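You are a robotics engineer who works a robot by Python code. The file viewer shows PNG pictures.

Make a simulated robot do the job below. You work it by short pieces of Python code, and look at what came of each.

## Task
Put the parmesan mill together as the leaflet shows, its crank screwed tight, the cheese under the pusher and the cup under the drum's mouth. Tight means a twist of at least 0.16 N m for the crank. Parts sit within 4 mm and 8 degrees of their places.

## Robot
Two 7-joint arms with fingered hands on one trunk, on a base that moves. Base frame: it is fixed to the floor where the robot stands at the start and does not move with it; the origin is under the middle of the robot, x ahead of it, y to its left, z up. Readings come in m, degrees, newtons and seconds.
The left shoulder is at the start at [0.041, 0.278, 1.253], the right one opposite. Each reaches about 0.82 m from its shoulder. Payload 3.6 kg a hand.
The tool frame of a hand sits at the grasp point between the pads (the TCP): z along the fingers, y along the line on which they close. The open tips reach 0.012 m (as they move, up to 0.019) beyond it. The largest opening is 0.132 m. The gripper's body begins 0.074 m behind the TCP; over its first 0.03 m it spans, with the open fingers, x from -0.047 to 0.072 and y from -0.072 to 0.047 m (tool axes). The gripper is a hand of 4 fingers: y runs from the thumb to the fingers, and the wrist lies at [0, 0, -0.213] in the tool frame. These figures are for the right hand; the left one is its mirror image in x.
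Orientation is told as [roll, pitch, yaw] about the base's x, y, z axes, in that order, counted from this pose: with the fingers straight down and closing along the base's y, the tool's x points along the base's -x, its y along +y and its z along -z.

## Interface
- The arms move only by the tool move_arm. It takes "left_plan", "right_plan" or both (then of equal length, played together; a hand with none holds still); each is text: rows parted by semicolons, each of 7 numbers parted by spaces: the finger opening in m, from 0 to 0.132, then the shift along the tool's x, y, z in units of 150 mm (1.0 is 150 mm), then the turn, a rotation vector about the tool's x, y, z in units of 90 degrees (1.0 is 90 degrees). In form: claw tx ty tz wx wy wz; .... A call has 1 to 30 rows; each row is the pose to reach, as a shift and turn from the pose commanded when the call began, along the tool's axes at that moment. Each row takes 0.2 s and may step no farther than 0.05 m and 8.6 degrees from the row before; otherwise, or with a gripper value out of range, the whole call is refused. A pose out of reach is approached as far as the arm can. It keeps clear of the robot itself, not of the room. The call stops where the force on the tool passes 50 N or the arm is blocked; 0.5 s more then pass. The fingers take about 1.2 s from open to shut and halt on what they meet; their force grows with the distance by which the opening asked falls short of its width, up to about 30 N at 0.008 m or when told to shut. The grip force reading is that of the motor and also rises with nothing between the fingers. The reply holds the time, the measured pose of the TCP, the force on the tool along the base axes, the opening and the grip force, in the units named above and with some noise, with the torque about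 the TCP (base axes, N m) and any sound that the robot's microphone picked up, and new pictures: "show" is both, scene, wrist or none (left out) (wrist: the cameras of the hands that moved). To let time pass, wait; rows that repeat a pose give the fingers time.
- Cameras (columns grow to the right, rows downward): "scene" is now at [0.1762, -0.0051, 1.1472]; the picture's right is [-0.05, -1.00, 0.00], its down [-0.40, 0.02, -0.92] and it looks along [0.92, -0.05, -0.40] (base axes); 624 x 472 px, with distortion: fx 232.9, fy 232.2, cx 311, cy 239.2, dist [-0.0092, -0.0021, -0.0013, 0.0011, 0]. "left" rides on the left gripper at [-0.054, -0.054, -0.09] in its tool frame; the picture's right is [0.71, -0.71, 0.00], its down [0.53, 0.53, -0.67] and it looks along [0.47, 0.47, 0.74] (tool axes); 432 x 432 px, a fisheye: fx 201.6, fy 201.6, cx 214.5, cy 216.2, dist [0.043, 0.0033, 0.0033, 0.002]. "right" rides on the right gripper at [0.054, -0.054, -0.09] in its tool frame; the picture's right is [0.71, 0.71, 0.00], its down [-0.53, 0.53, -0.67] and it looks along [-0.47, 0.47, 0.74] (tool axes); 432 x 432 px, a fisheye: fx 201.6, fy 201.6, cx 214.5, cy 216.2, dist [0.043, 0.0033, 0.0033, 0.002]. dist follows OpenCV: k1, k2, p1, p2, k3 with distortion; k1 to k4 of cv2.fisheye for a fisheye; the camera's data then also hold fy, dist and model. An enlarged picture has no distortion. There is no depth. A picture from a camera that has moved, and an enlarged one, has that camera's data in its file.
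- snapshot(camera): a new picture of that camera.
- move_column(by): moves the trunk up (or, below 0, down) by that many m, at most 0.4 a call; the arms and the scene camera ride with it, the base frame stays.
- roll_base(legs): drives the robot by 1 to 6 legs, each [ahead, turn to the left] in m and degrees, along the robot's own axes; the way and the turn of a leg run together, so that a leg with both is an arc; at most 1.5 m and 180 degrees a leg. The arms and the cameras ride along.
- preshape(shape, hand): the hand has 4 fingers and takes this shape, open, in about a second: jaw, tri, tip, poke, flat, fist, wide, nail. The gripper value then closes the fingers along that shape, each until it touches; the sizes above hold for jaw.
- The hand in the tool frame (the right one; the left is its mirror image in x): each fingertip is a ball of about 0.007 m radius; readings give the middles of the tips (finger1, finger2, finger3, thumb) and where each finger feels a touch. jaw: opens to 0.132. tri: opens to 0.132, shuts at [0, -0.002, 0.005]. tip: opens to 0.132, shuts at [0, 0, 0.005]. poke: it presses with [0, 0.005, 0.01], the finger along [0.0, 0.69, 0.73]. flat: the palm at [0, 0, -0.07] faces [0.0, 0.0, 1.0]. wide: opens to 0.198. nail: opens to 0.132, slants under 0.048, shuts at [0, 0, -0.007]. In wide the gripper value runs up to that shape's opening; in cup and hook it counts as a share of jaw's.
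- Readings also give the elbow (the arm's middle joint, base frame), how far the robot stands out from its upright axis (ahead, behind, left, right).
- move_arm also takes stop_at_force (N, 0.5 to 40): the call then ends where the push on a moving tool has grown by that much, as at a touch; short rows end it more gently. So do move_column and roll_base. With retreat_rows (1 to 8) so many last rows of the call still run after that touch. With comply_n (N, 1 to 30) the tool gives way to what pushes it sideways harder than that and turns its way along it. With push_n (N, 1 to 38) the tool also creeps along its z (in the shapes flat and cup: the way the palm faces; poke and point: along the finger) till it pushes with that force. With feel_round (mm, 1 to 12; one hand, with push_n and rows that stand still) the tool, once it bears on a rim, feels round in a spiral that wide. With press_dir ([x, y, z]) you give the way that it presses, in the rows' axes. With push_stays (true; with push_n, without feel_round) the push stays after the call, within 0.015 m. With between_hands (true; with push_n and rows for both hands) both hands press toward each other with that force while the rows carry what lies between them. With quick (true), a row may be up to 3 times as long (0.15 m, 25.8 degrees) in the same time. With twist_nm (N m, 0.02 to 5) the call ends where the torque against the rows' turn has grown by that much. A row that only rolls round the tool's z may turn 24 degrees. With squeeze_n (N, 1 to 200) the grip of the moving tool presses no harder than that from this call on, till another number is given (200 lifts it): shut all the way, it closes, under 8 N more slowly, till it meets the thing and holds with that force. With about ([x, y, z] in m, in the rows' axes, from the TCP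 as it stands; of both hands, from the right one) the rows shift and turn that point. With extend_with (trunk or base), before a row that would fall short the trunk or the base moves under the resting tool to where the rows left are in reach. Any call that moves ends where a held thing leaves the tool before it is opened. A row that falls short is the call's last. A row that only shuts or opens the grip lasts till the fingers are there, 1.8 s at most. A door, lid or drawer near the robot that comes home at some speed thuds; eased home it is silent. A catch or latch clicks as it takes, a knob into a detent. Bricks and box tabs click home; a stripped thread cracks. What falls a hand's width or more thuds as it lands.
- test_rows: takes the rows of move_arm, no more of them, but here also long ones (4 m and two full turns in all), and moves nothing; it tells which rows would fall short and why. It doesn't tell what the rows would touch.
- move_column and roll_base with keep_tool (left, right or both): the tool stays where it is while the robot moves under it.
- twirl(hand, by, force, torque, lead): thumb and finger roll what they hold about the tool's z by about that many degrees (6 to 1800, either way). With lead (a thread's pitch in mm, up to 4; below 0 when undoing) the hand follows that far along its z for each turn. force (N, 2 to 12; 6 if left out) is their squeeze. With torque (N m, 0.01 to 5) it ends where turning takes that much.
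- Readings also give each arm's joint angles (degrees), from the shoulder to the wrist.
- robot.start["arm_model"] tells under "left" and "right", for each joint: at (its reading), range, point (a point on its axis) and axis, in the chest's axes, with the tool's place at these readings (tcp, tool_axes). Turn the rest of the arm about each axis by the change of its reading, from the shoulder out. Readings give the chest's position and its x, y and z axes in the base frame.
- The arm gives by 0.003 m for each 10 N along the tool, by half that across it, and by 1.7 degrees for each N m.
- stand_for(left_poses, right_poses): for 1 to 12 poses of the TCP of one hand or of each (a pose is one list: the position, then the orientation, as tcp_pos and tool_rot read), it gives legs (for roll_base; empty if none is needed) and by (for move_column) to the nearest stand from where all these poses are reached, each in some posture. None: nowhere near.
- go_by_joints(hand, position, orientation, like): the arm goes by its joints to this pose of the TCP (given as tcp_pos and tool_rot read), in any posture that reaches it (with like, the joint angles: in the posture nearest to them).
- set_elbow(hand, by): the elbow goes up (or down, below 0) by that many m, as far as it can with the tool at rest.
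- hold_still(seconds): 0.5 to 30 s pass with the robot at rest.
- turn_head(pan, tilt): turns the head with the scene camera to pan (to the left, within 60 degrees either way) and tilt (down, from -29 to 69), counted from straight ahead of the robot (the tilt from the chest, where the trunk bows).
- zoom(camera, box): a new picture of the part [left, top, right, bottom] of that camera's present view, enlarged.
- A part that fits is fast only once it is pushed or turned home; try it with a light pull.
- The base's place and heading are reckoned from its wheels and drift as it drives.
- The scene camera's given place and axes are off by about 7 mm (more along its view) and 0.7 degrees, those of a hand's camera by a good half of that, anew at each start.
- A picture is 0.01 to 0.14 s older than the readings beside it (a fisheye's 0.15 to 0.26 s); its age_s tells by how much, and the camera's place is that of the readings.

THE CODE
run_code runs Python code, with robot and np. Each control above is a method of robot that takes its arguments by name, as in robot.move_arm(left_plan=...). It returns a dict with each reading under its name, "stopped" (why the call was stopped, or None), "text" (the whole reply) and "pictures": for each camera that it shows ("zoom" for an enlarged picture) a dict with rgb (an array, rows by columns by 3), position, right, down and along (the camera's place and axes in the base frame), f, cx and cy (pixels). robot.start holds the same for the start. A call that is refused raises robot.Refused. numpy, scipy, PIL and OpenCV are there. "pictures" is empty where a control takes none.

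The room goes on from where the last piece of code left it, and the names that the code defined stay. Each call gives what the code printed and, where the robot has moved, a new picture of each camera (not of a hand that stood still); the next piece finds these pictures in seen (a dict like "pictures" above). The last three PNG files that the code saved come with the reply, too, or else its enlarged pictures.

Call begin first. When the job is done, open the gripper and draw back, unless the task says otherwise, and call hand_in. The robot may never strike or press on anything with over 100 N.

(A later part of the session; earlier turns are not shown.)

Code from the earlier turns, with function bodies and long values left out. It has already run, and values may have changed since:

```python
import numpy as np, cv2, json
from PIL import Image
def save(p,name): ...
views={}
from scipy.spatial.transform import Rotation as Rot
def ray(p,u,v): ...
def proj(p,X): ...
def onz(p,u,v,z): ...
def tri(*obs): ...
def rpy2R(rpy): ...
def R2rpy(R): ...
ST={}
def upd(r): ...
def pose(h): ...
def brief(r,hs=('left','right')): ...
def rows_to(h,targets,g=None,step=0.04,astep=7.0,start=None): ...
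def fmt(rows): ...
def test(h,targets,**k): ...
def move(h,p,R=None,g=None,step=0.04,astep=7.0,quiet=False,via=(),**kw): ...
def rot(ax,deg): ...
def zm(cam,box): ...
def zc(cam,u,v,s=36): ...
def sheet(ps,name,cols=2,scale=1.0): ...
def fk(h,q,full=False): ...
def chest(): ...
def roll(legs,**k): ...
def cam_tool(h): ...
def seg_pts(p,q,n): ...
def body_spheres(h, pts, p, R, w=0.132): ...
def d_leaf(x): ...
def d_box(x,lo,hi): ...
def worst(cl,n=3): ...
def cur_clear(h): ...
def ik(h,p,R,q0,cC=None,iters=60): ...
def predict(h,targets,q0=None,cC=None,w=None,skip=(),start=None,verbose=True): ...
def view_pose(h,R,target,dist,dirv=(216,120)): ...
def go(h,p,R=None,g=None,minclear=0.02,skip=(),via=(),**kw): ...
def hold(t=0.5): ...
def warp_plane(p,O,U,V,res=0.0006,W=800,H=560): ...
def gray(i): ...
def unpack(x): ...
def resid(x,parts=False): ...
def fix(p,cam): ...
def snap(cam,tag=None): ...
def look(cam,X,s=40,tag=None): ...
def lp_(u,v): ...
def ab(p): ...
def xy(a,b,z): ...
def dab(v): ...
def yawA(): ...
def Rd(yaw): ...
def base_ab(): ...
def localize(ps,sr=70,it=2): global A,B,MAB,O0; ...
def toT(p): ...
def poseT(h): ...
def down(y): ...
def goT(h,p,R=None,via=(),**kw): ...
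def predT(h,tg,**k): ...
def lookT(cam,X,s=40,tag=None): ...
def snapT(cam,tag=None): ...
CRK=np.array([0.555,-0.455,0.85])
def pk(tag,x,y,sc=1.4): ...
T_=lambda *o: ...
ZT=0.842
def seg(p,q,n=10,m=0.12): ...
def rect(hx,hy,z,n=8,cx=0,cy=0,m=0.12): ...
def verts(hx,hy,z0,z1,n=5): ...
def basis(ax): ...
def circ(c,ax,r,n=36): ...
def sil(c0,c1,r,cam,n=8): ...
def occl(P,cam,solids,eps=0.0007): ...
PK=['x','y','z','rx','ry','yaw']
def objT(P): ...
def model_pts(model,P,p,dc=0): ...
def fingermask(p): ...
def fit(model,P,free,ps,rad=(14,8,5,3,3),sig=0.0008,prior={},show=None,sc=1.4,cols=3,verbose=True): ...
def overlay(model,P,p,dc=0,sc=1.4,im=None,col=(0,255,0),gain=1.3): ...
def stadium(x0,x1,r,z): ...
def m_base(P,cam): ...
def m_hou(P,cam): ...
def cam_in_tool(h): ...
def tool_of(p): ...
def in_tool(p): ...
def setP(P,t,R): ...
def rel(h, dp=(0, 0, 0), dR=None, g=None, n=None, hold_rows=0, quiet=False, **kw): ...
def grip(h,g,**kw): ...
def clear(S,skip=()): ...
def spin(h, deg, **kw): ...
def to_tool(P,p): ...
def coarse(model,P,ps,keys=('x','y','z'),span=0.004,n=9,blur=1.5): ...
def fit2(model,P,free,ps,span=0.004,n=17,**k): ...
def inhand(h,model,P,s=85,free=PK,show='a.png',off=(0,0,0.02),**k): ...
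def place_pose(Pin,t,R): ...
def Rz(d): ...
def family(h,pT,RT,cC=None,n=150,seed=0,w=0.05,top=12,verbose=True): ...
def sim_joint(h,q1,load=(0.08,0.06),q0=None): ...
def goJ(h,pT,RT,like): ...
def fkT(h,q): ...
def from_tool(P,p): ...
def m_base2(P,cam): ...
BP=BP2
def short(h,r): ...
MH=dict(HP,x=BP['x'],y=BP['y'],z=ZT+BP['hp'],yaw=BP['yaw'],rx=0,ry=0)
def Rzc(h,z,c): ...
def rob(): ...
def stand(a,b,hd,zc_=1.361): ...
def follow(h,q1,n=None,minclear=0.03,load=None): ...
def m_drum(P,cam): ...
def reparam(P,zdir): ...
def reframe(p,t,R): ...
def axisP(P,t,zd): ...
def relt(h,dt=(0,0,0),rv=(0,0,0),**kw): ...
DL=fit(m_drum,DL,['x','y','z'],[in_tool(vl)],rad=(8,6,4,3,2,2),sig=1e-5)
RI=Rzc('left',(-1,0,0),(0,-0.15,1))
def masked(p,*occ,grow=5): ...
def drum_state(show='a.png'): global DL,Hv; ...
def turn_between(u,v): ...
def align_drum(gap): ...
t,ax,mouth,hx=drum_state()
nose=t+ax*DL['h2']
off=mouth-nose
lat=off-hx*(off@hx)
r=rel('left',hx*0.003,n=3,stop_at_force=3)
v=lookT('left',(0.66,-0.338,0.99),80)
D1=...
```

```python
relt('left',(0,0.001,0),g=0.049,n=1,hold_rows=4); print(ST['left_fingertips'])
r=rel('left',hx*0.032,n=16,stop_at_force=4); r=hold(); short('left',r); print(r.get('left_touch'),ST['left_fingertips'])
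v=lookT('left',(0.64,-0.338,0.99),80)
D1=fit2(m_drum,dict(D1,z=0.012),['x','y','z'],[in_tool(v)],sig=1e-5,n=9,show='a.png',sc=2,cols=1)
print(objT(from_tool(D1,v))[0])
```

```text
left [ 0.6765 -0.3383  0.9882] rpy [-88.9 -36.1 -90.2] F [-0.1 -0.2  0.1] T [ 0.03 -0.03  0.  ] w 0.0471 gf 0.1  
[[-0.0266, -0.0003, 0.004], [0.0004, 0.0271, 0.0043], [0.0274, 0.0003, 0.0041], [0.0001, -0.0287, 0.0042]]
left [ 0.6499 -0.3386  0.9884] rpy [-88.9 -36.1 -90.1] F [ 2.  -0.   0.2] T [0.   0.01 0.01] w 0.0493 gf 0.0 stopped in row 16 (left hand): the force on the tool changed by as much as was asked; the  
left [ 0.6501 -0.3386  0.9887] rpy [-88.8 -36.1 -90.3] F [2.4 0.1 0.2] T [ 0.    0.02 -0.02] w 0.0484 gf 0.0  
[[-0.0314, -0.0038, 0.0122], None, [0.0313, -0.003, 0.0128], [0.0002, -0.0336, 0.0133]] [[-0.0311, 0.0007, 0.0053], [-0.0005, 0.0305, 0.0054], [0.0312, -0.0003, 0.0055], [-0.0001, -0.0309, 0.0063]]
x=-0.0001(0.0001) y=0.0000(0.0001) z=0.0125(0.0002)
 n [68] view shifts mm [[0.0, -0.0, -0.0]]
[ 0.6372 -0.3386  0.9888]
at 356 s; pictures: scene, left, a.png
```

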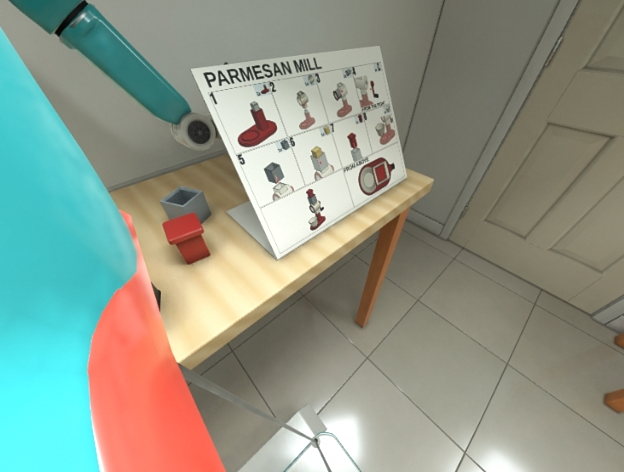

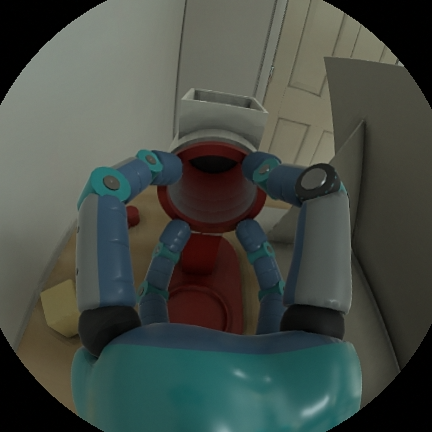

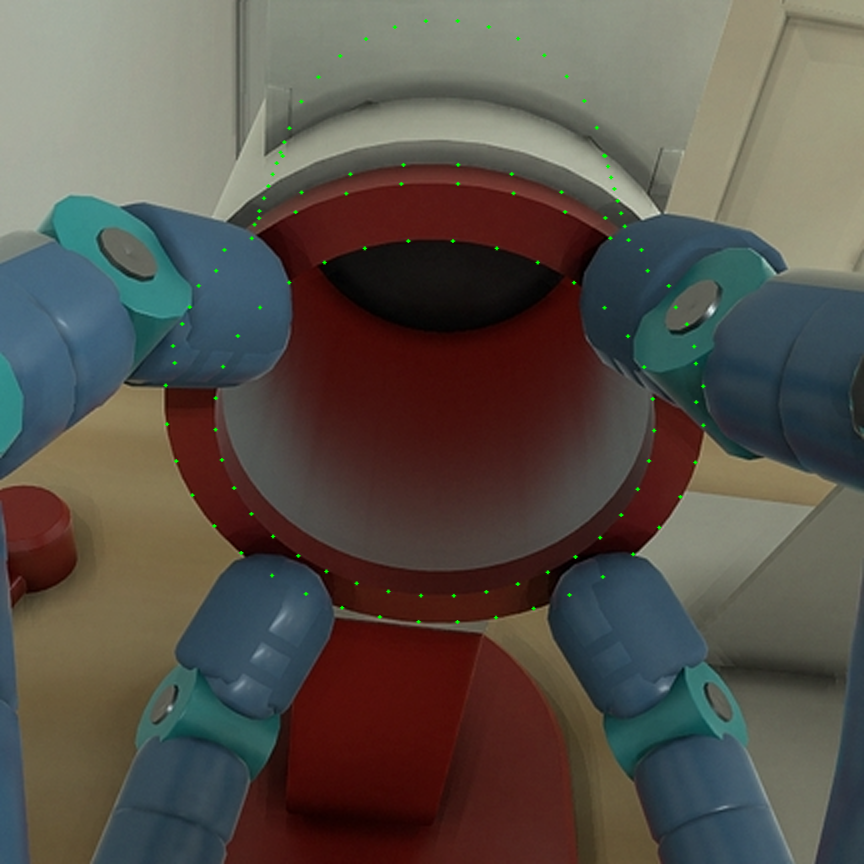

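```python
for i in range(3):
    r=rel('left',hx*0.001,n=1,hold_rows=3)
v=lookT('left',(0.64,-0.338,0.99),80)
D1=fit2(m_drum,D1,['x','y','z'],[in_tool(v)],sig=1e-5,n=9)
print(objT(from_tool(D1,v))[0])
v=lookT('left',(0.62,-0.338,1.02),60)
Hv=fit2(m_hou,MH,['x','y','z','ry'],[masked(v,(m_drum,dict(from_tool(D1,v),h1=0.005,h2=0.005,hw=0.005,hs=0.005)))],sig=1e-5,n=9,show='a.png',sc=2,cols=1)
```

```text
left [ 0.65   -0.3387  0.9886] rpy [-88.7 -36.1 -90.5] F [ 3.6 -0.1  0.1] T [-0.02 -0.08 -0.08] w 0.05 gf 0.1  
left [ 0.6485 -0.338   0.9896] rpy [-88.9 -36.2 -90.3] F [ 4.3  0.3 -0.7] T [-0.05  0.13 -0.09] w 0.0478 gf 0.0  
left [ 0.6459 -0.3391  0.9892] rpy [-88.8 -36.1 -90.3] F [ 3.1 -0.3  0.3] T [ 0.02 -0.05 -0.06] w 0.0501 gf 0.1  {'heard': 'pop'}
x=-0.0002(0.0001) y=-0.0009(0.0001) z=0.0118(0.0002)
 n [65] view shifts mm [[0.0, -0.0, -0.0]]
[ 0.6343 -0.3375  0.9888]
code36:19: RuntimeWarning: invalid value encountered in divide
  c0=np.array(c0,float);c1=np.array(c1,float); ax=(c1-c0)/np.linalg.norm(c1-c0); d=cam-c0; d=d-ax*(d@ax); L=np.linalg.norm(d); d/=L; e=np.cross(ax,d)
x=0.5919(0.0006) y=-0.3373(0.0001) z=0.9252(0.0001) ry=-1.75(0.14)
 n [88] view shifts mm [[-0.0, 0.0, 0.0]]
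at 359 s; pictures: scene, a.png
```

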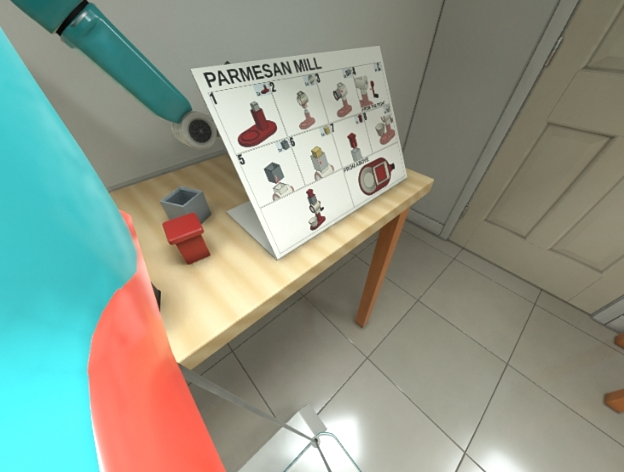

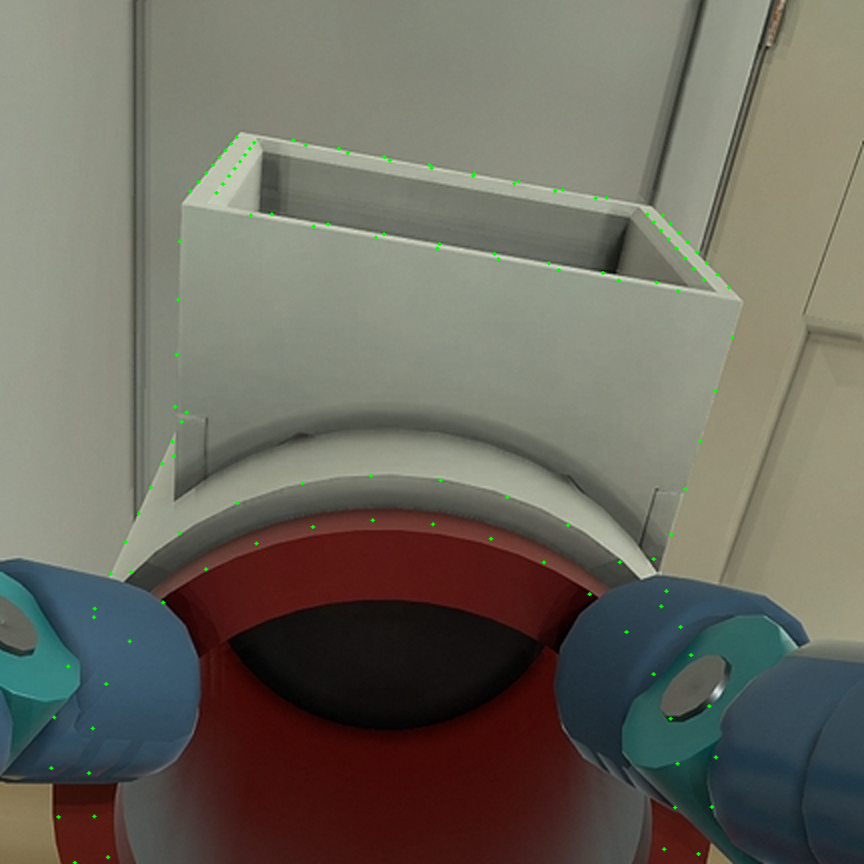

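```python
vb0=lookT('left',(0.63,-0.338,0.87),50)
for i in range(3):
    r=rel('left',-hx*0.002,n=2,hold_rows=2)
rel('left',-hx*0.04,n=4,g=0.07); hold()
vb=lookT('left',(0.63,-0.338,0.87),55); v=lookT('left',(0.62,-0.338,1.01),60)
Bv=fit2(m_base,BP,['x','y','z','ry','yaw'],[vb],sig=1e-5,n=9)
Hv=fit2(m_hou,MH,['x','y','z','ry'],[masked(v,(m_drum,dict(from_tool(D1,v),x=0.637,h1=0.0051,h2=0.0052,hw=0.0053,hs=0.0054)))],sig=1e-5,n=9)
sheet([overlay(m_base,BP,vb0),overlay(m_base,Bv,vb),overlay(m_hou,Hv,v)],'a.png',3)
```

```text
left [ 0.6481 -0.3386  0.9877] rpy [-88.9 -36.1 -90.2] F [ 0.2 -0.1  0.1] T [ 0.01 -0.03 -0.02] w 0.05 gf 0.0  
left [ 0.6499 -0.3399  0.9876] rpy [-88.9 -36.1 -90.2] F [ 0.2 -0.   0.3] T [-0.01 -0.03  0.02] w 0.0491 gf 0.1  
left [ 0.6528 -0.3407  0.9885] rpy [-88.7 -36.1 -90.2] F [ 0.1 -0.3 -0.6] T [-0.   -0.01  0.  ] w 0.0491 gf 0.1  
left [ 0.6926 -0.3389  0.9888] rpy [-88.7 -36.1 -90.2] F [ 0.7 -0.2 -0.1] T [-0.    0.04  0.  ] w 0.0695 gf 0.0  
Traceback (most recent call last):
  File "code84", line 7, in <module>
    Bv=fit2(m_base,BP,['x','y','z','ry','yaw'],[vb],sig=1e-5,n=9)
  File "code46", line 24, in fit2
    return fit(model,P,free,ps,**k)
  File "code36", line 74, in fit
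    x0=np.r_[[P[k]/unit[i] for i,k in enumerate(free)],dC.ravel()]
              ~^^^
KeyError: 'ry'
at 364 s; pictures: scene, left, 525_zoom.png, 532_zoom.png, 534_zoom.png
```

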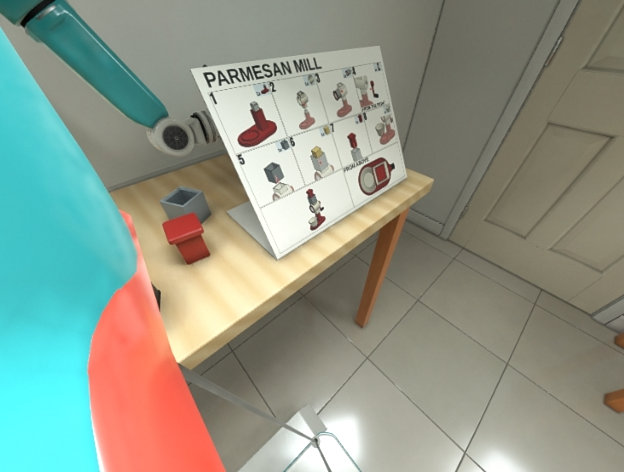

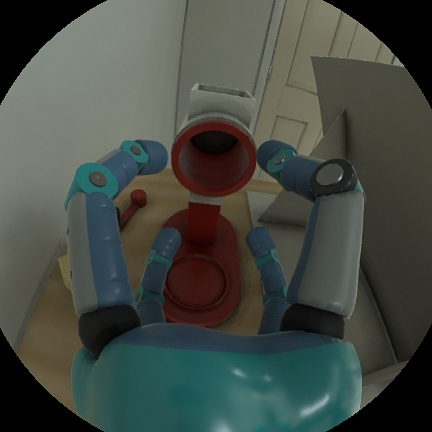

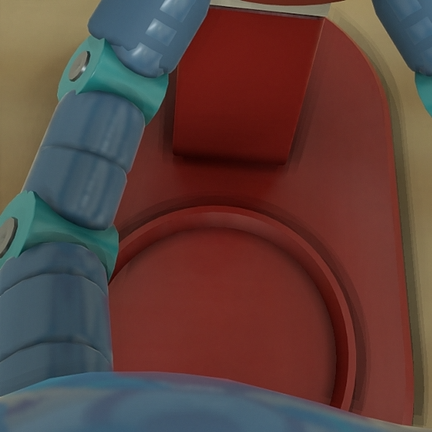

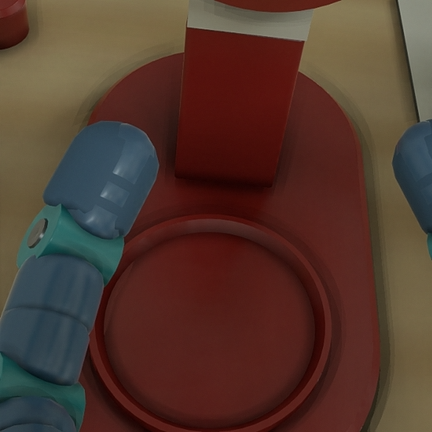

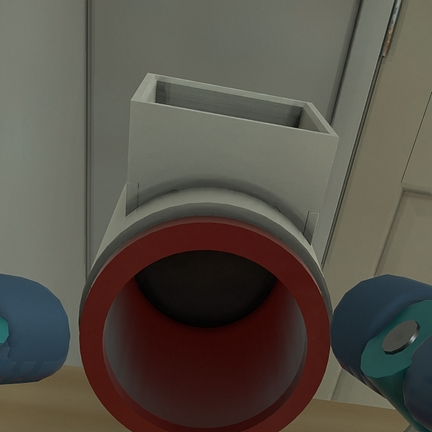

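```python
BP.update(rx=0,ry=0)
B0=fit2(m_base,BP,['x','y','z','ry','yaw'],[masked(vb0,(m_hou,MH))],sig=1e-5,n=9)
Bv=fit2(m_base,BP,['x','y','z','ry','yaw'],[masked(vb,(m_hou,MH))],sig=1e-5,n=9)
def flange(P): return dict(P,h1=0.0051,h2=0.0052,hw=0.0053,hs=0.0054)
DM=axisP(DL,np.array([0.637,-0.3384,0.9888]),np.array([-1,0.007,0.0001]))
Hv=fit2(m_hou,MH,['x','y','z','ry'],[masked(v,(m_drum,flange(DM)))],sig=1e-5,n=9)
sheet([overlay(m_base,B0,vb0),overlay(m_base,Bv,vb),overlay(m_hou,Hv,v)],'a.png',3)
j=lookT('left',(0.612,-0.338,0.926),25); save(j,'b.png')
```

```text
x=0.5925(0.0005) y=-0.3373(0.0003) z=0.8404(0.0007) ry=-0.50(0.47) yaw=-0.36(0.24)
 n [60] view shifts mm [[0.0, 0.0, 0.0]]
x=0.5920(0.0003) y=-0.3384(0.0002) z=0.8419(0.0003) ry=-0.26(0.27) yaw=-0.18(0.16)
 n [95] view shifts mm [[-0.0, 0.0, 0.0]]
x=0.5914(0.0009) y=-0.3381(0.0001) z=0.9260(0.0001) ry=0.10(0.17)
 n [101] view shifts mm [[0.0, -0.0, 0.0]]
at 364 s; pictures: a.png, b.png
```

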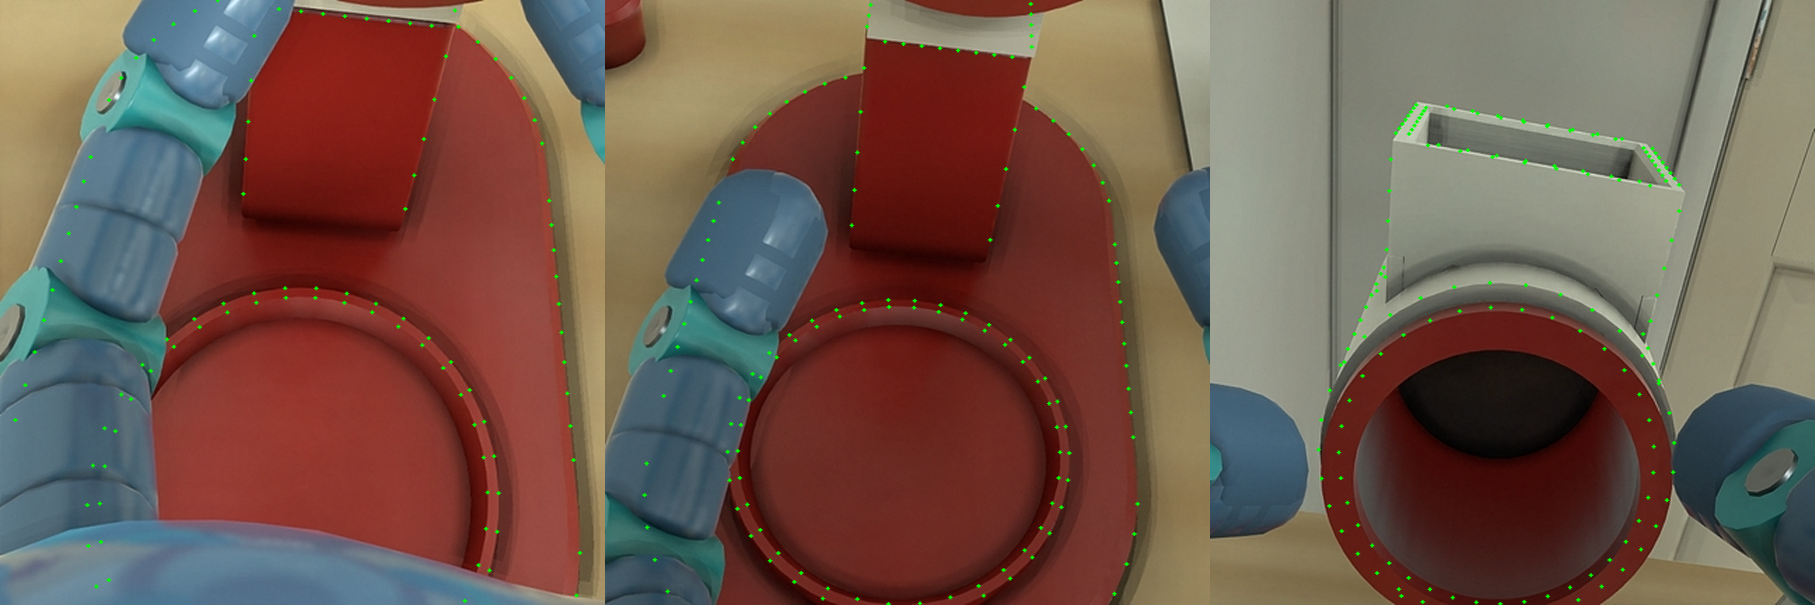

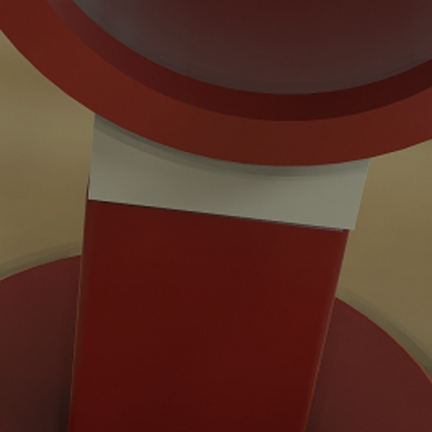

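```python
BP.update(x=0.5925); MH.update(x=0.5925)
goT('left',(0.72,-0.338,1.16),RI,via=[((0.72,-0.338,1.0),RI)],step=0.03)
goT('left',(0.76,-0.345,1.13),down(225),astep=6)
print(ab(ST['left_elbow']))
r=roll([[0.15,0]]); hold()
localize([look('scene',xy(0.67,-0.13,0.97),100)])
goT('left',(0.5925,-0.338,1.09),down(269.6),g=0.08); hold()
v=lookT('left',(0.59,-0.338,1.0),75)
Hv=fit2(m_hou,MH,['x','y','z','yaw'],[v],sig=1e-5,n=13,show='a.png',sc=2,cols=1); print(tool_of(v)[0])
```

```text
left at [ 0.7208 -0.3393  1.1584] err 0.0022 rot err 0.1 F [-0.4, -0.2, 0.5] w 0.0696 q [ 26. 115. -80. 117. 107.  57. 137.] [(0.085, 'leaf', 'knuckle'), (0.128, 'wall', 'elbow')]  
left at [ 0.7605 -0.3432  1.1289] err 0.0022 rot err 0.2 F [-0.3, -0.7, 0.1] w 0.0696 q [ 73. 105. -81.  94. 106. -80. 140.] [(0.094, 'leaf', 'finger'), (0.129, 'wall', 'elbow')]  
[ 1.0451 -0.3375  1.3844]
t=372.7 stopped=None
  stops so far: 1
base (0.993, 0.242, 178.1)
localize n 90 shift mm [-0.2  0.6] deg -0.01 res 0.11
localize n 81 shift mm [-0.1  0.1] deg 0.02 res 0.12
base (0.993, 0.241, 178.1)
left at [ 0.5948 -0.3405  1.0954] err 0.0064 rot err 6.6 F [-0.3, -0.1, 0.2] w 0.0792 q [ 121.   96. -146.   89.  116.  -64.  172.] [(0.072, 'leaf', 'finger'), (0.119, 'wall', 'cam')]  {'left hand out of reach, approached as far as the arm can': 'row 7 (row 7: joint 3, 7 at its end (1 is at the shoulder); short by 0.006 m and 7.0 degrees)'}
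x=0.5916(0.0001) y=-0.3393(0.0001) z=0.9268(0.0002) yaw=0.30(0.15)
 n [136] view shifts mm [[0.0, 0.0, -0.0]]
[ 0.5938 -0.3404  1.0962]
at 377 s; pictures: scene, right, left, a.png
```

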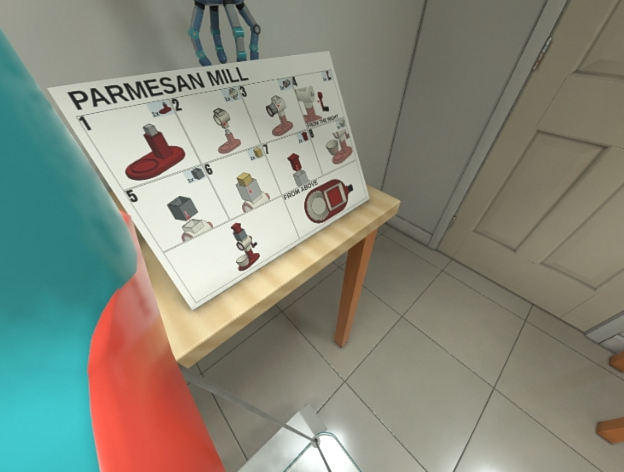

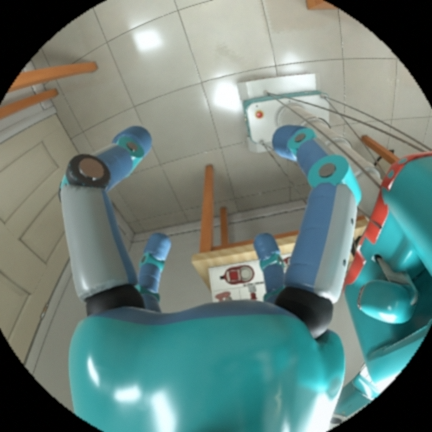

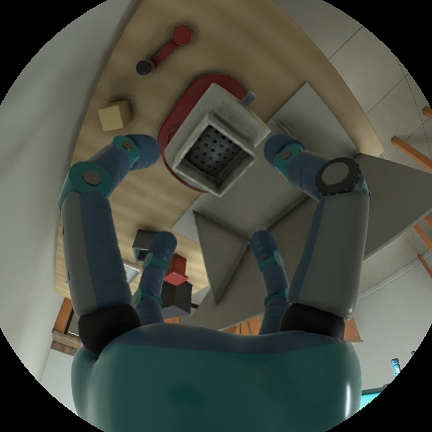

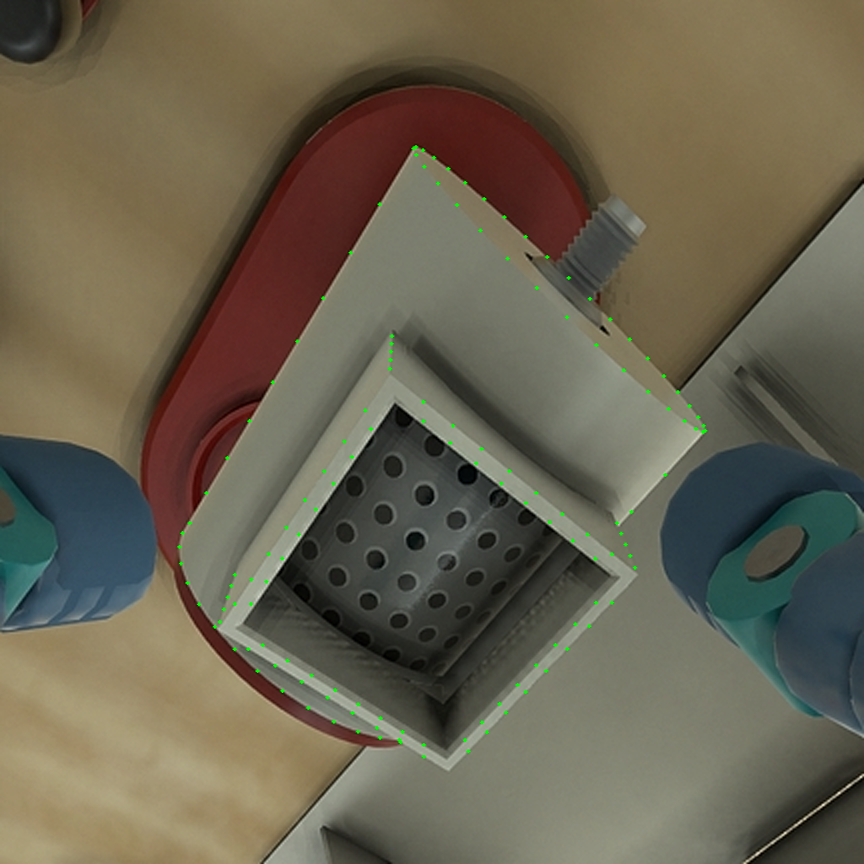

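```python
views['stud1']=lookT('left',(0.54,-0.339,0.989),30)
goT('left',(0.5916,-0.339,1.09),down(180.2)); hold()
v=lookT('left',(0.59,-0.338,1.0),75)
Hv=fit2(m_hou,Hv,['x','y','z','yaw'],[v],sig=1e-5,n=13); d=objT(Hv)[0]+[0,0,0.1112]-tool_of(v)[0]; print(d)
rel('left',d,g=0.068,n=6,stop_at_force=3)
grip('left',0.035,squeeze_n=22); short('left',hold(1))
for i in range(3):
    r=rel('left',(0,0,0.001),n=1,hold_rows=3)
```

```text
left at [ 0.5914 -0.3391  1.0895] err 0.0005 rot err 0.2 F [0.4, 0.0, 0.0] w 0.0792 q [  98.   99. -117.   90.  109.  -70.   93.] [(0.068, 'leaf', 'knuckle'), (0.143, 'wall', 'knuckle')]  
x=0.5927(0.0001) y=-0.3374(0.0001) z=0.9259(0.0002) yaw=0.39(0.16)
 n [129] view shifts mm [[-0.0, 0.0, 0.0]]
[ 0.0013 -0.0007 -0.0529]
left [ 0.5918 -0.3372  1.0371] rpy [   0.2    0.1 -179.5] F [ 0.5 -0.6  0. ] T [-0.01  0.   -0.01] w 0.0678 gf 0.0  
left [ 0.5927 -0.3385  1.0367] rpy [   0.2    0.1 -179.5] F [0.1 0.3 0.3] T [-0.02 -0.04  0.02] w 0.047 gf 21.7  
left [ 0.5925 -0.3385  1.0368] rpy [   0.2    0.1 -179.5] F [ 0.1  0.2 -0. ] T [-0.05 -0.02 -0.02] w 0.047 gf 22.0  
left [ 0.5929 -0.3392  1.0374] rpy [   0.2    0.1 -179.5] F [-0.  -0.1  0.2] T [-0.03 -0.04  0.03] w 0.047 gf 22.0  
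left [ 0.5935 -0.3393  1.0379] rpy [   0.2    0.1 -179.5] F [-0.2 -0.2 -0.2] T [-0.02 -0.04 -0.02] w 0.047 gf 21.9  
left [ 0.5927 -0.34    1.0399] rpy [   0.2    0.1 -179.4] F [-0.2  0.1 -0.1] T [ 0.01 -0.02  0.04] w 0.047 gf 21.8
at 388 s; pictures: scene, left, 550_zoom.png, 554_zoom.png
```

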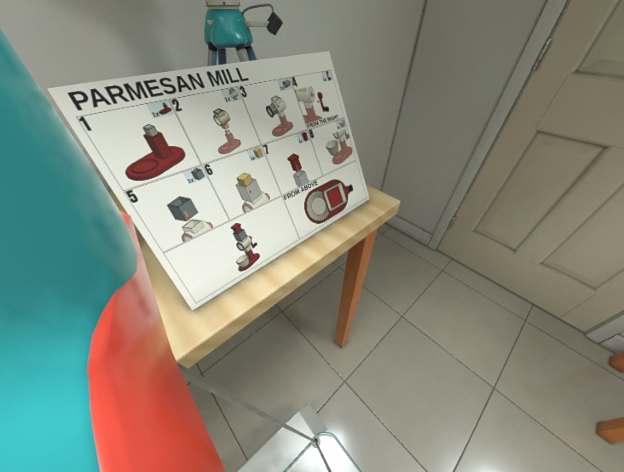

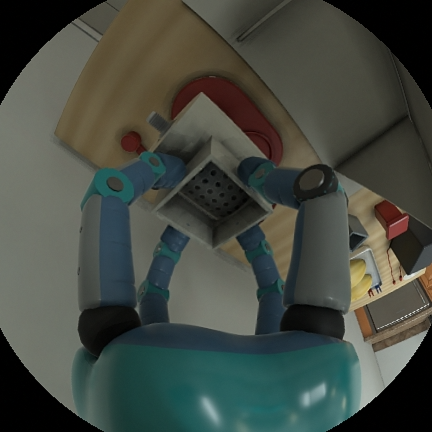

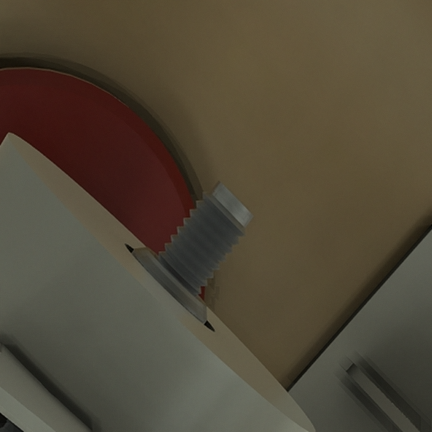

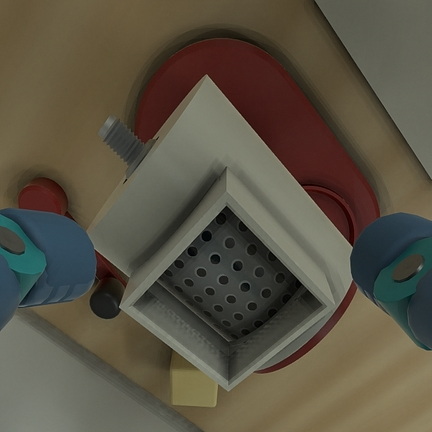

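```python
r=hold(1); print(r['left_mean force'],r['left_touch'])
v=lookT('left',(0.59,-0.338,1.01),85)
H2=fit2(m_hou,dict(Hv,z=0.9275),PK,[v],sig=1e-5,n=13,show='a.png',sc=2,cols=1); print(tool_of(v)[0])
vb=lookT('left',(0.60,-0.32,0.86),60)
B2=fit2(m_base,BP,['x','y','z','yaw'],[masked(vb,(m_hou,H2))],sig=1e-5,n=9,show='b.png',sc=2,cols=1)
```

```text
[-0.06, -0.2, 0.22] [[-0.0246, 0.0003, 0.0035], [0.0, 0.0263, 0.0042], [0.0256, -0.0003, 0.0052], [0.0003, -0.0249, 0.0048]]
x=0.5922(0.0002) y=-0.3381(0.0004) z=0.9252(0.0002) rx=0.58(0.20) ry=0.16(0.15) yaw=0.34(0.18)
 n [101] view shifts mm [[0.0, -0.0, -0.0]]
[ 0.592  -0.3385  1.0391]
x=0.5927(0.0002) y=-0.3386(0.0002) z=0.8412(0.0006) yaw=-0.39(0.22)
 n [58] view shifts mm [[-0.0, 0.0, 0.0]]
at 389 s; pictures: scene, a.png, b.png
```

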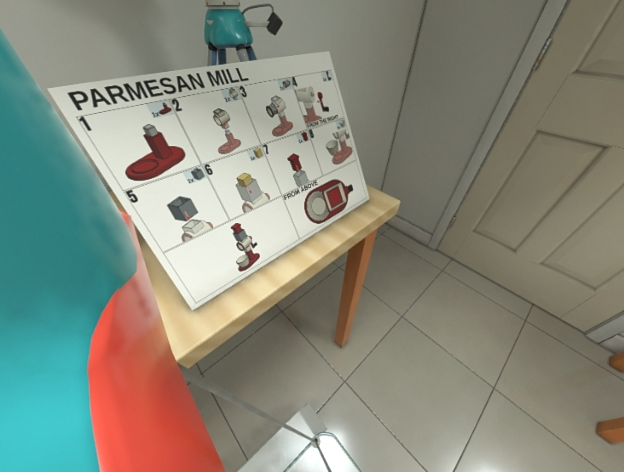

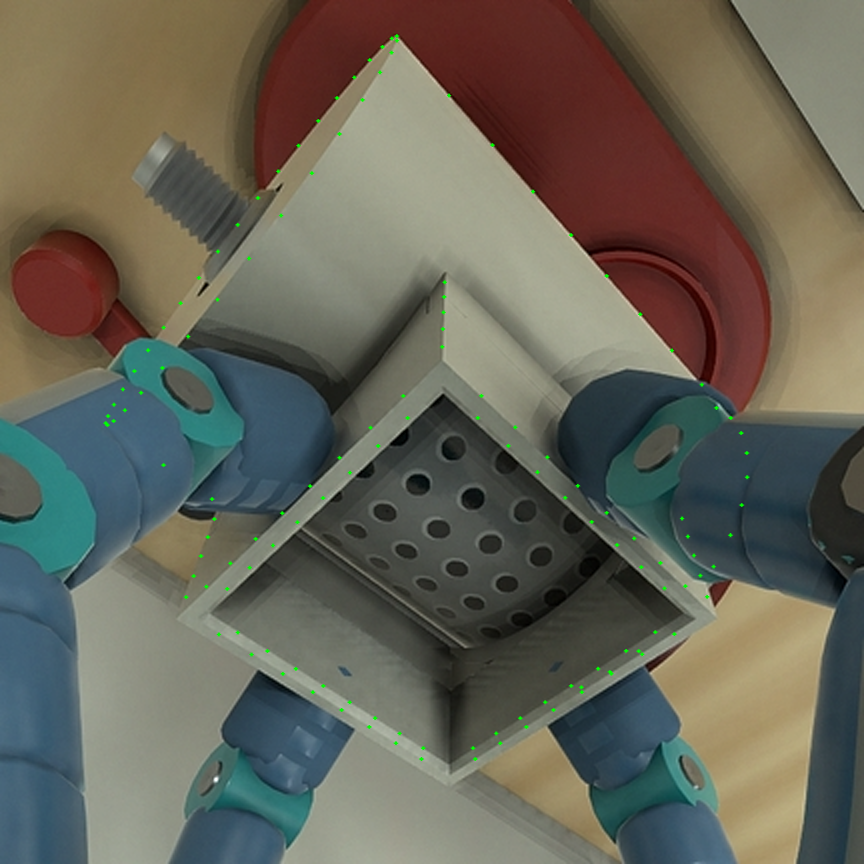

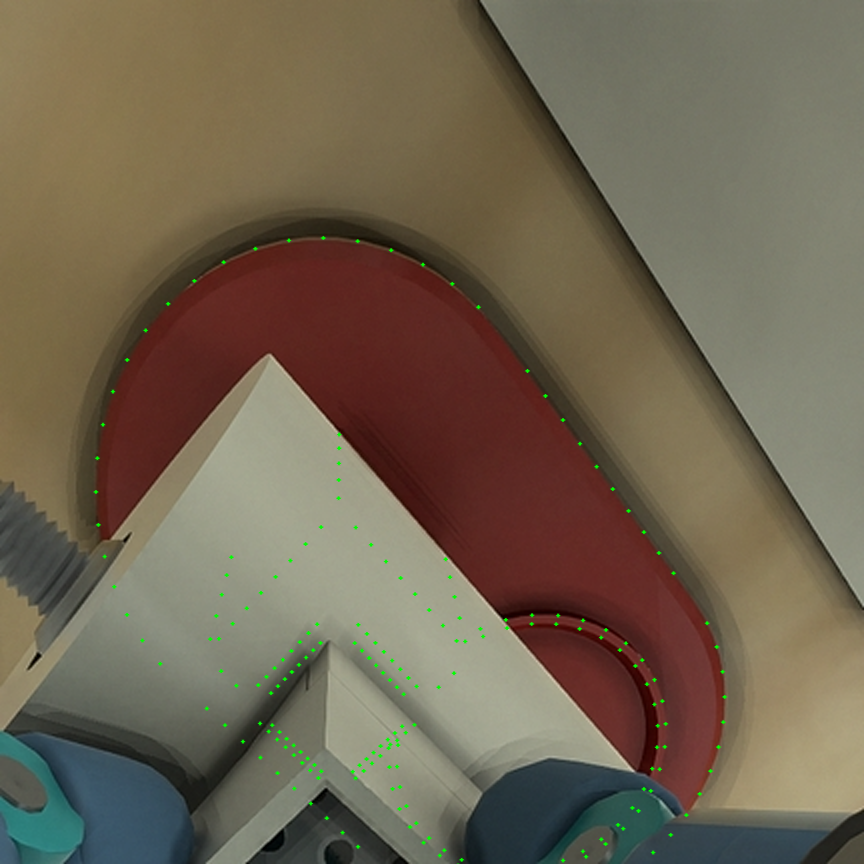

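```python
for i in range(5):
    r=rel('left',(0,0,0.001),n=1,hold_rows=4); print(r['left_fingertips'])
    if r['left_mean force'][2]<-4: break
v=lookT('left',(0.59,-0.338,1.01),85)
H2=fit2(m_hou,H2,['x','y','z'],[v],sig=1e-5,n=13,show='a.png',sc=2,cols=1); print(tool_of(v)[0])
vb=lookT('left',(0.60,-0.32,0.86),60)
B2=fit2(m_base,BP,['x','y','z','yaw'],[masked(vb,(m_hou,H2))],sig=1e-5,n=9)
```

```text
left [ 0.591  -0.3383  1.0401] rpy [   0.2    0.1 -179.5] F [-0.  -0.2 -2.1] T [ 0.02 -0.01  0.02] w 0.047 gf 21.9  
[[-0.0288, 0.0001, 0.0041], [0.0002, 0.0292, 0.0044], [0.0284, 0.0001, 0.0049], [0.0001, -0.0282, 0.0036]]
left [ 0.5919 -0.3393  1.0411] rpy [   0.3    0.1 -179.5] F [-0.1 -0.4 -2.5] T [-0.05 -0.02 -0.01] w 0.047 gf 22.4  
[[-0.0288, 0.0001, 0.0041], [0.0002, 0.0292, 0.0044], [0.0284, 0.0001, 0.0049], [0.0001, -0.0282, 0.0036]]
left [ 0.5935 -0.3401  1.0417] rpy [   0.2    0.1 -179.4] F [-0.1  0.2 -2. ] T [-0.03 -0.03  0.03] w 0.047 gf 21.6  
[[-0.0288, 0.0001, 0.0041], [0.0002, 0.0292, 0.0044], [0.0286, 0.0, 0.0042], [0.0001, -0.0282, 0.0036]]
left [ 0.5912 -0.3403  1.0444] rpy [   0.2    0.1 -179.4] F [-0.1  0.  -2.3] T [-0.04 -0.05 -0.05] w 0.047 gf 22.4  
[[-0.0288, 0.0001, 0.0041], [0.0002, 0.0292, 0.0044], [0.0286, 0.0, 0.0042], [0.0001, -0.0282, 0.0036]]
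left [ 0.5928 -0.3397  1.0457] rpy [   0.2    0.1 -179.4] F [-0.1 -0.4 -1.8] T [-0.02 -0.02  0.01] w 0.047 gf 22.1  
[[-0.0288, 0.0001, 0.0041], [0.0002, 0.0292, 0.0044], [0.0286, 0.0, 0.0042], [0.0001, -0.0282, 0.0036]]
x=0.5930(0.0001) y=-0.3377(0.0001) z=0.9312(0.0002)
 n [102] view shifts mm [[0.0, -0.0, -0.0]]
[ 0.5929 -0.338   1.0451]
x=0.5898(0.0002) y=-0.3350(0.0002) z=0.8432(0.0008) yaw=-1.16(0.26)
 n [56] view shifts mm [[-0.0, -0.0, -0.0]]
at 395 s; pictures: scene, left, a.png
```

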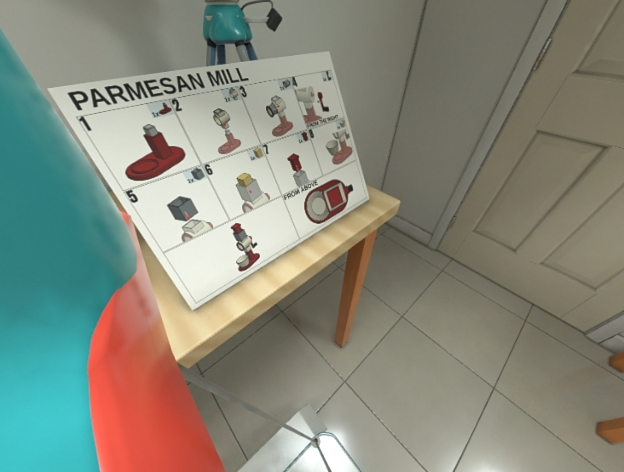

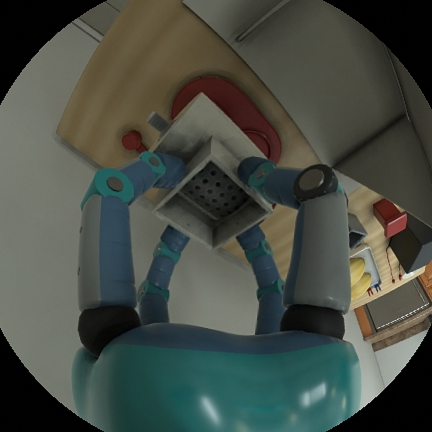

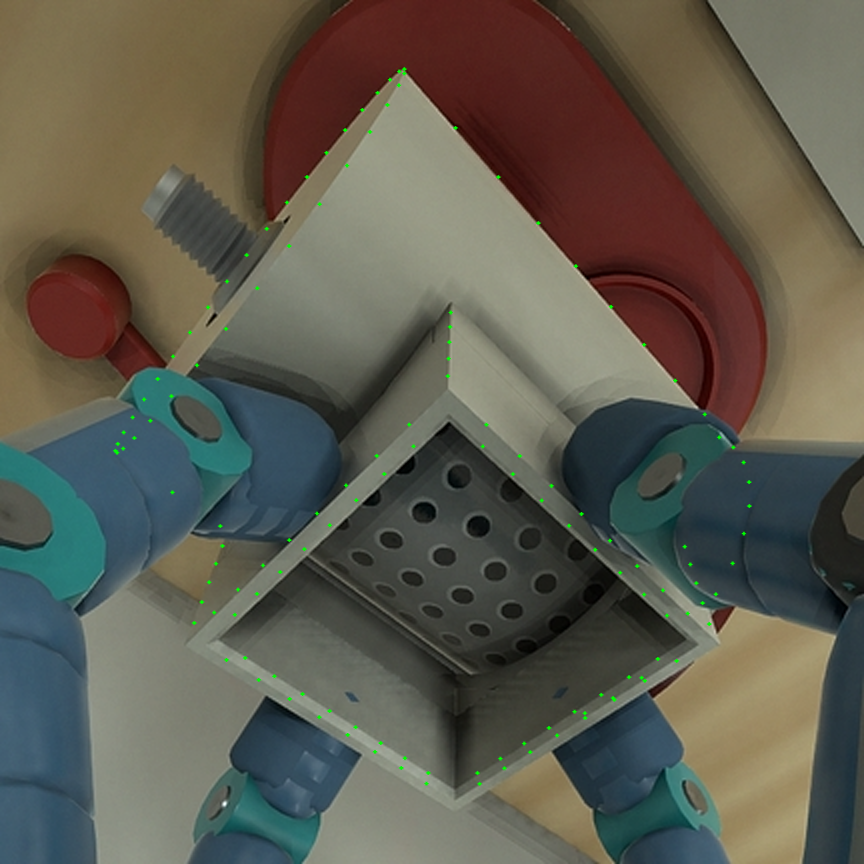

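```python
r=rel('left',(0,0,-0.016),n=16,stop_at_force=9); short('left',hold())
```

```text
left [ 0.5925 -0.34    1.0365] rpy [   0.2    0.1 -179.4] F [ 1.6 -0.7  0.3] T [-0.04 -0.07  0.01] w 0.047 gf 22.1 stopped in row 15 (left hand): the force on the tool changed by as much as was asked; the  {'heard': 'snap'}
left [ 0.5926 -0.3399  1.0365] rpy [   0.3    0.  -179.5] F [ 1.5 -1.2  1.2] T [-0.01 -0.03 -0.01] w 0.047 gf 21.6
at 399 s; pictures: scene, left
```

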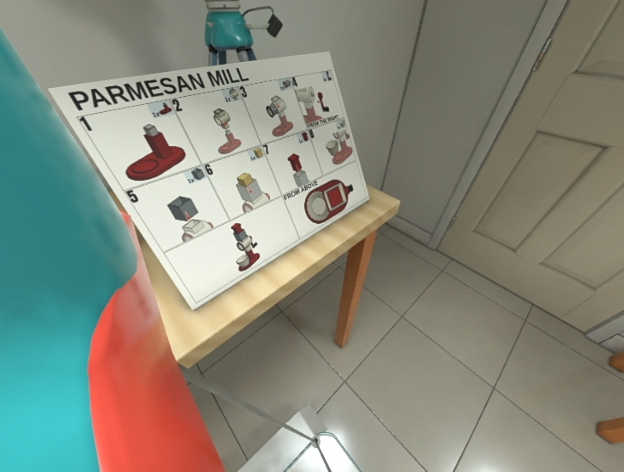

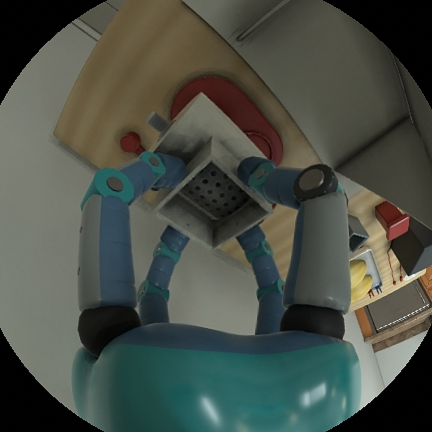

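```python
grip('left',0.10)
rel('left',(0,0,0.05),n=3); hold()
v=lookT('left',(0.59,-0.338,1.0),75)
MH=fit2(m_hou,dict(MH,yaw=0),['x','y','z','yaw'],[v],sig=1e-5,n=13)
goT('left',(0.56,-0.40,1.10),down(185)); hold()
lookT('left',CRK,36,'k3')
def m_crank(P,cam):
    z=(0,0,1); c=lambda h,x=0:(x,0,h); L=P['L']; w=P['w']/2
    E=[circ(c(0.0002),z,P['R'],24),circ(c(P['h']-0.0015),z,P['R'],24),circ(c(P['h']),z,P['R']-0.0015,24)]+sil(c(0),c(P['h']-0.0015),P['R'],cam,5)
    E+=[seg((0.012,s*w,h),(P['La'],s*w,h),10) for s in(1,-1) for h in(0.0003,P['ha'])]+[seg((P['La'],-w,h),(P['La'],w,h),4) for h in(0.0003,P['ha'])]
    E+=sil(c(P['hk']-0.02,L),c(P['hk']-0.005,L),P['Rk'],cam,5)+[circ(c(P['hk']-0.003,L),z,P['Rk']-0.0003,24)]
    S=[('cyl',c(0),c(P['h']-0.0015),P['R']),('cyl',c(0),c(P['h']),P['R']-0.0015),('box',(0,-w,0),(P['La'],w,P['ha'])),('cyl',c(P['hk']-0.025,L),c(P['hk']-0.003,L),P['Rk'])]
    return E,S
KP=dict(x=0.5275,y=-0.4442,z=ZT,yaw=-13.3,rx=0,ry=0,R=0.014,h=0.0196,L=0.068,La=0.077,w=0.013,ha=0.007,hk=0.04,Rk=0.011)
kv=[views[k] for k in('k1','k2','k3')]
KP=fit2(m_crank,KP,['x','y','yaw','R','h','L','La','w','ha','hk','Rk'],kv,n=9,rad=(10,8,6,4,3,2,2),sig=0.0012,show='a.png',cols=3)
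```

```text
left [ 0.5921 -0.3386  1.0356] rpy [   0.2    0.1 -179.5] F [ 0.7 -0.1  0.8] T [0.   0.04 0.02] w 0.1017 gf 0.1  
left [ 0.593  -0.3399  1.0865] rpy [   0.2    0.  -179.4] F [-0.7 -0.7  0.3] T [-0.02  0.    0.01] w 0.1016 gf 0.1  
x=0.5918(0.0001) y=-0.3381(0.0001) z=0.9267(0.0002) yaw=0.34(0.15)
 n [136] view shifts mm [[0.0, -0.0, -0.0]]
left at [ 0.5595 -0.3973  1.0995] err 0.0028 rot err 0.6 F [0.2, 0.8, -0.4] w 0.1016 q [  93.   91. -115.   68.  118.  -73.   82.] [(0.074, 'wall', 'finger'), (0.119, 'leaf', 'finger')]  
x=0.5258(0.0007) y=-0.4446(0.0007) yaw=-13.16(0.11) R=0.0138(0.0001) h=0.0178(0.0004) L=0.0688(0.0002) La=0.0774(0.0003) w=0.0137(0.0001) ha=0.0062(0.0004) hk=0.0404(0.0004) Rk=0.0110(0.0001)
 n [114, 128, 118] view shifts mm [[-0.7, 0.2, -0.1], [-0.3, -0.3, -0.0], [1.0, 0.1, 0.5]]
at 405 s; pictures: scene, left, a.png
```

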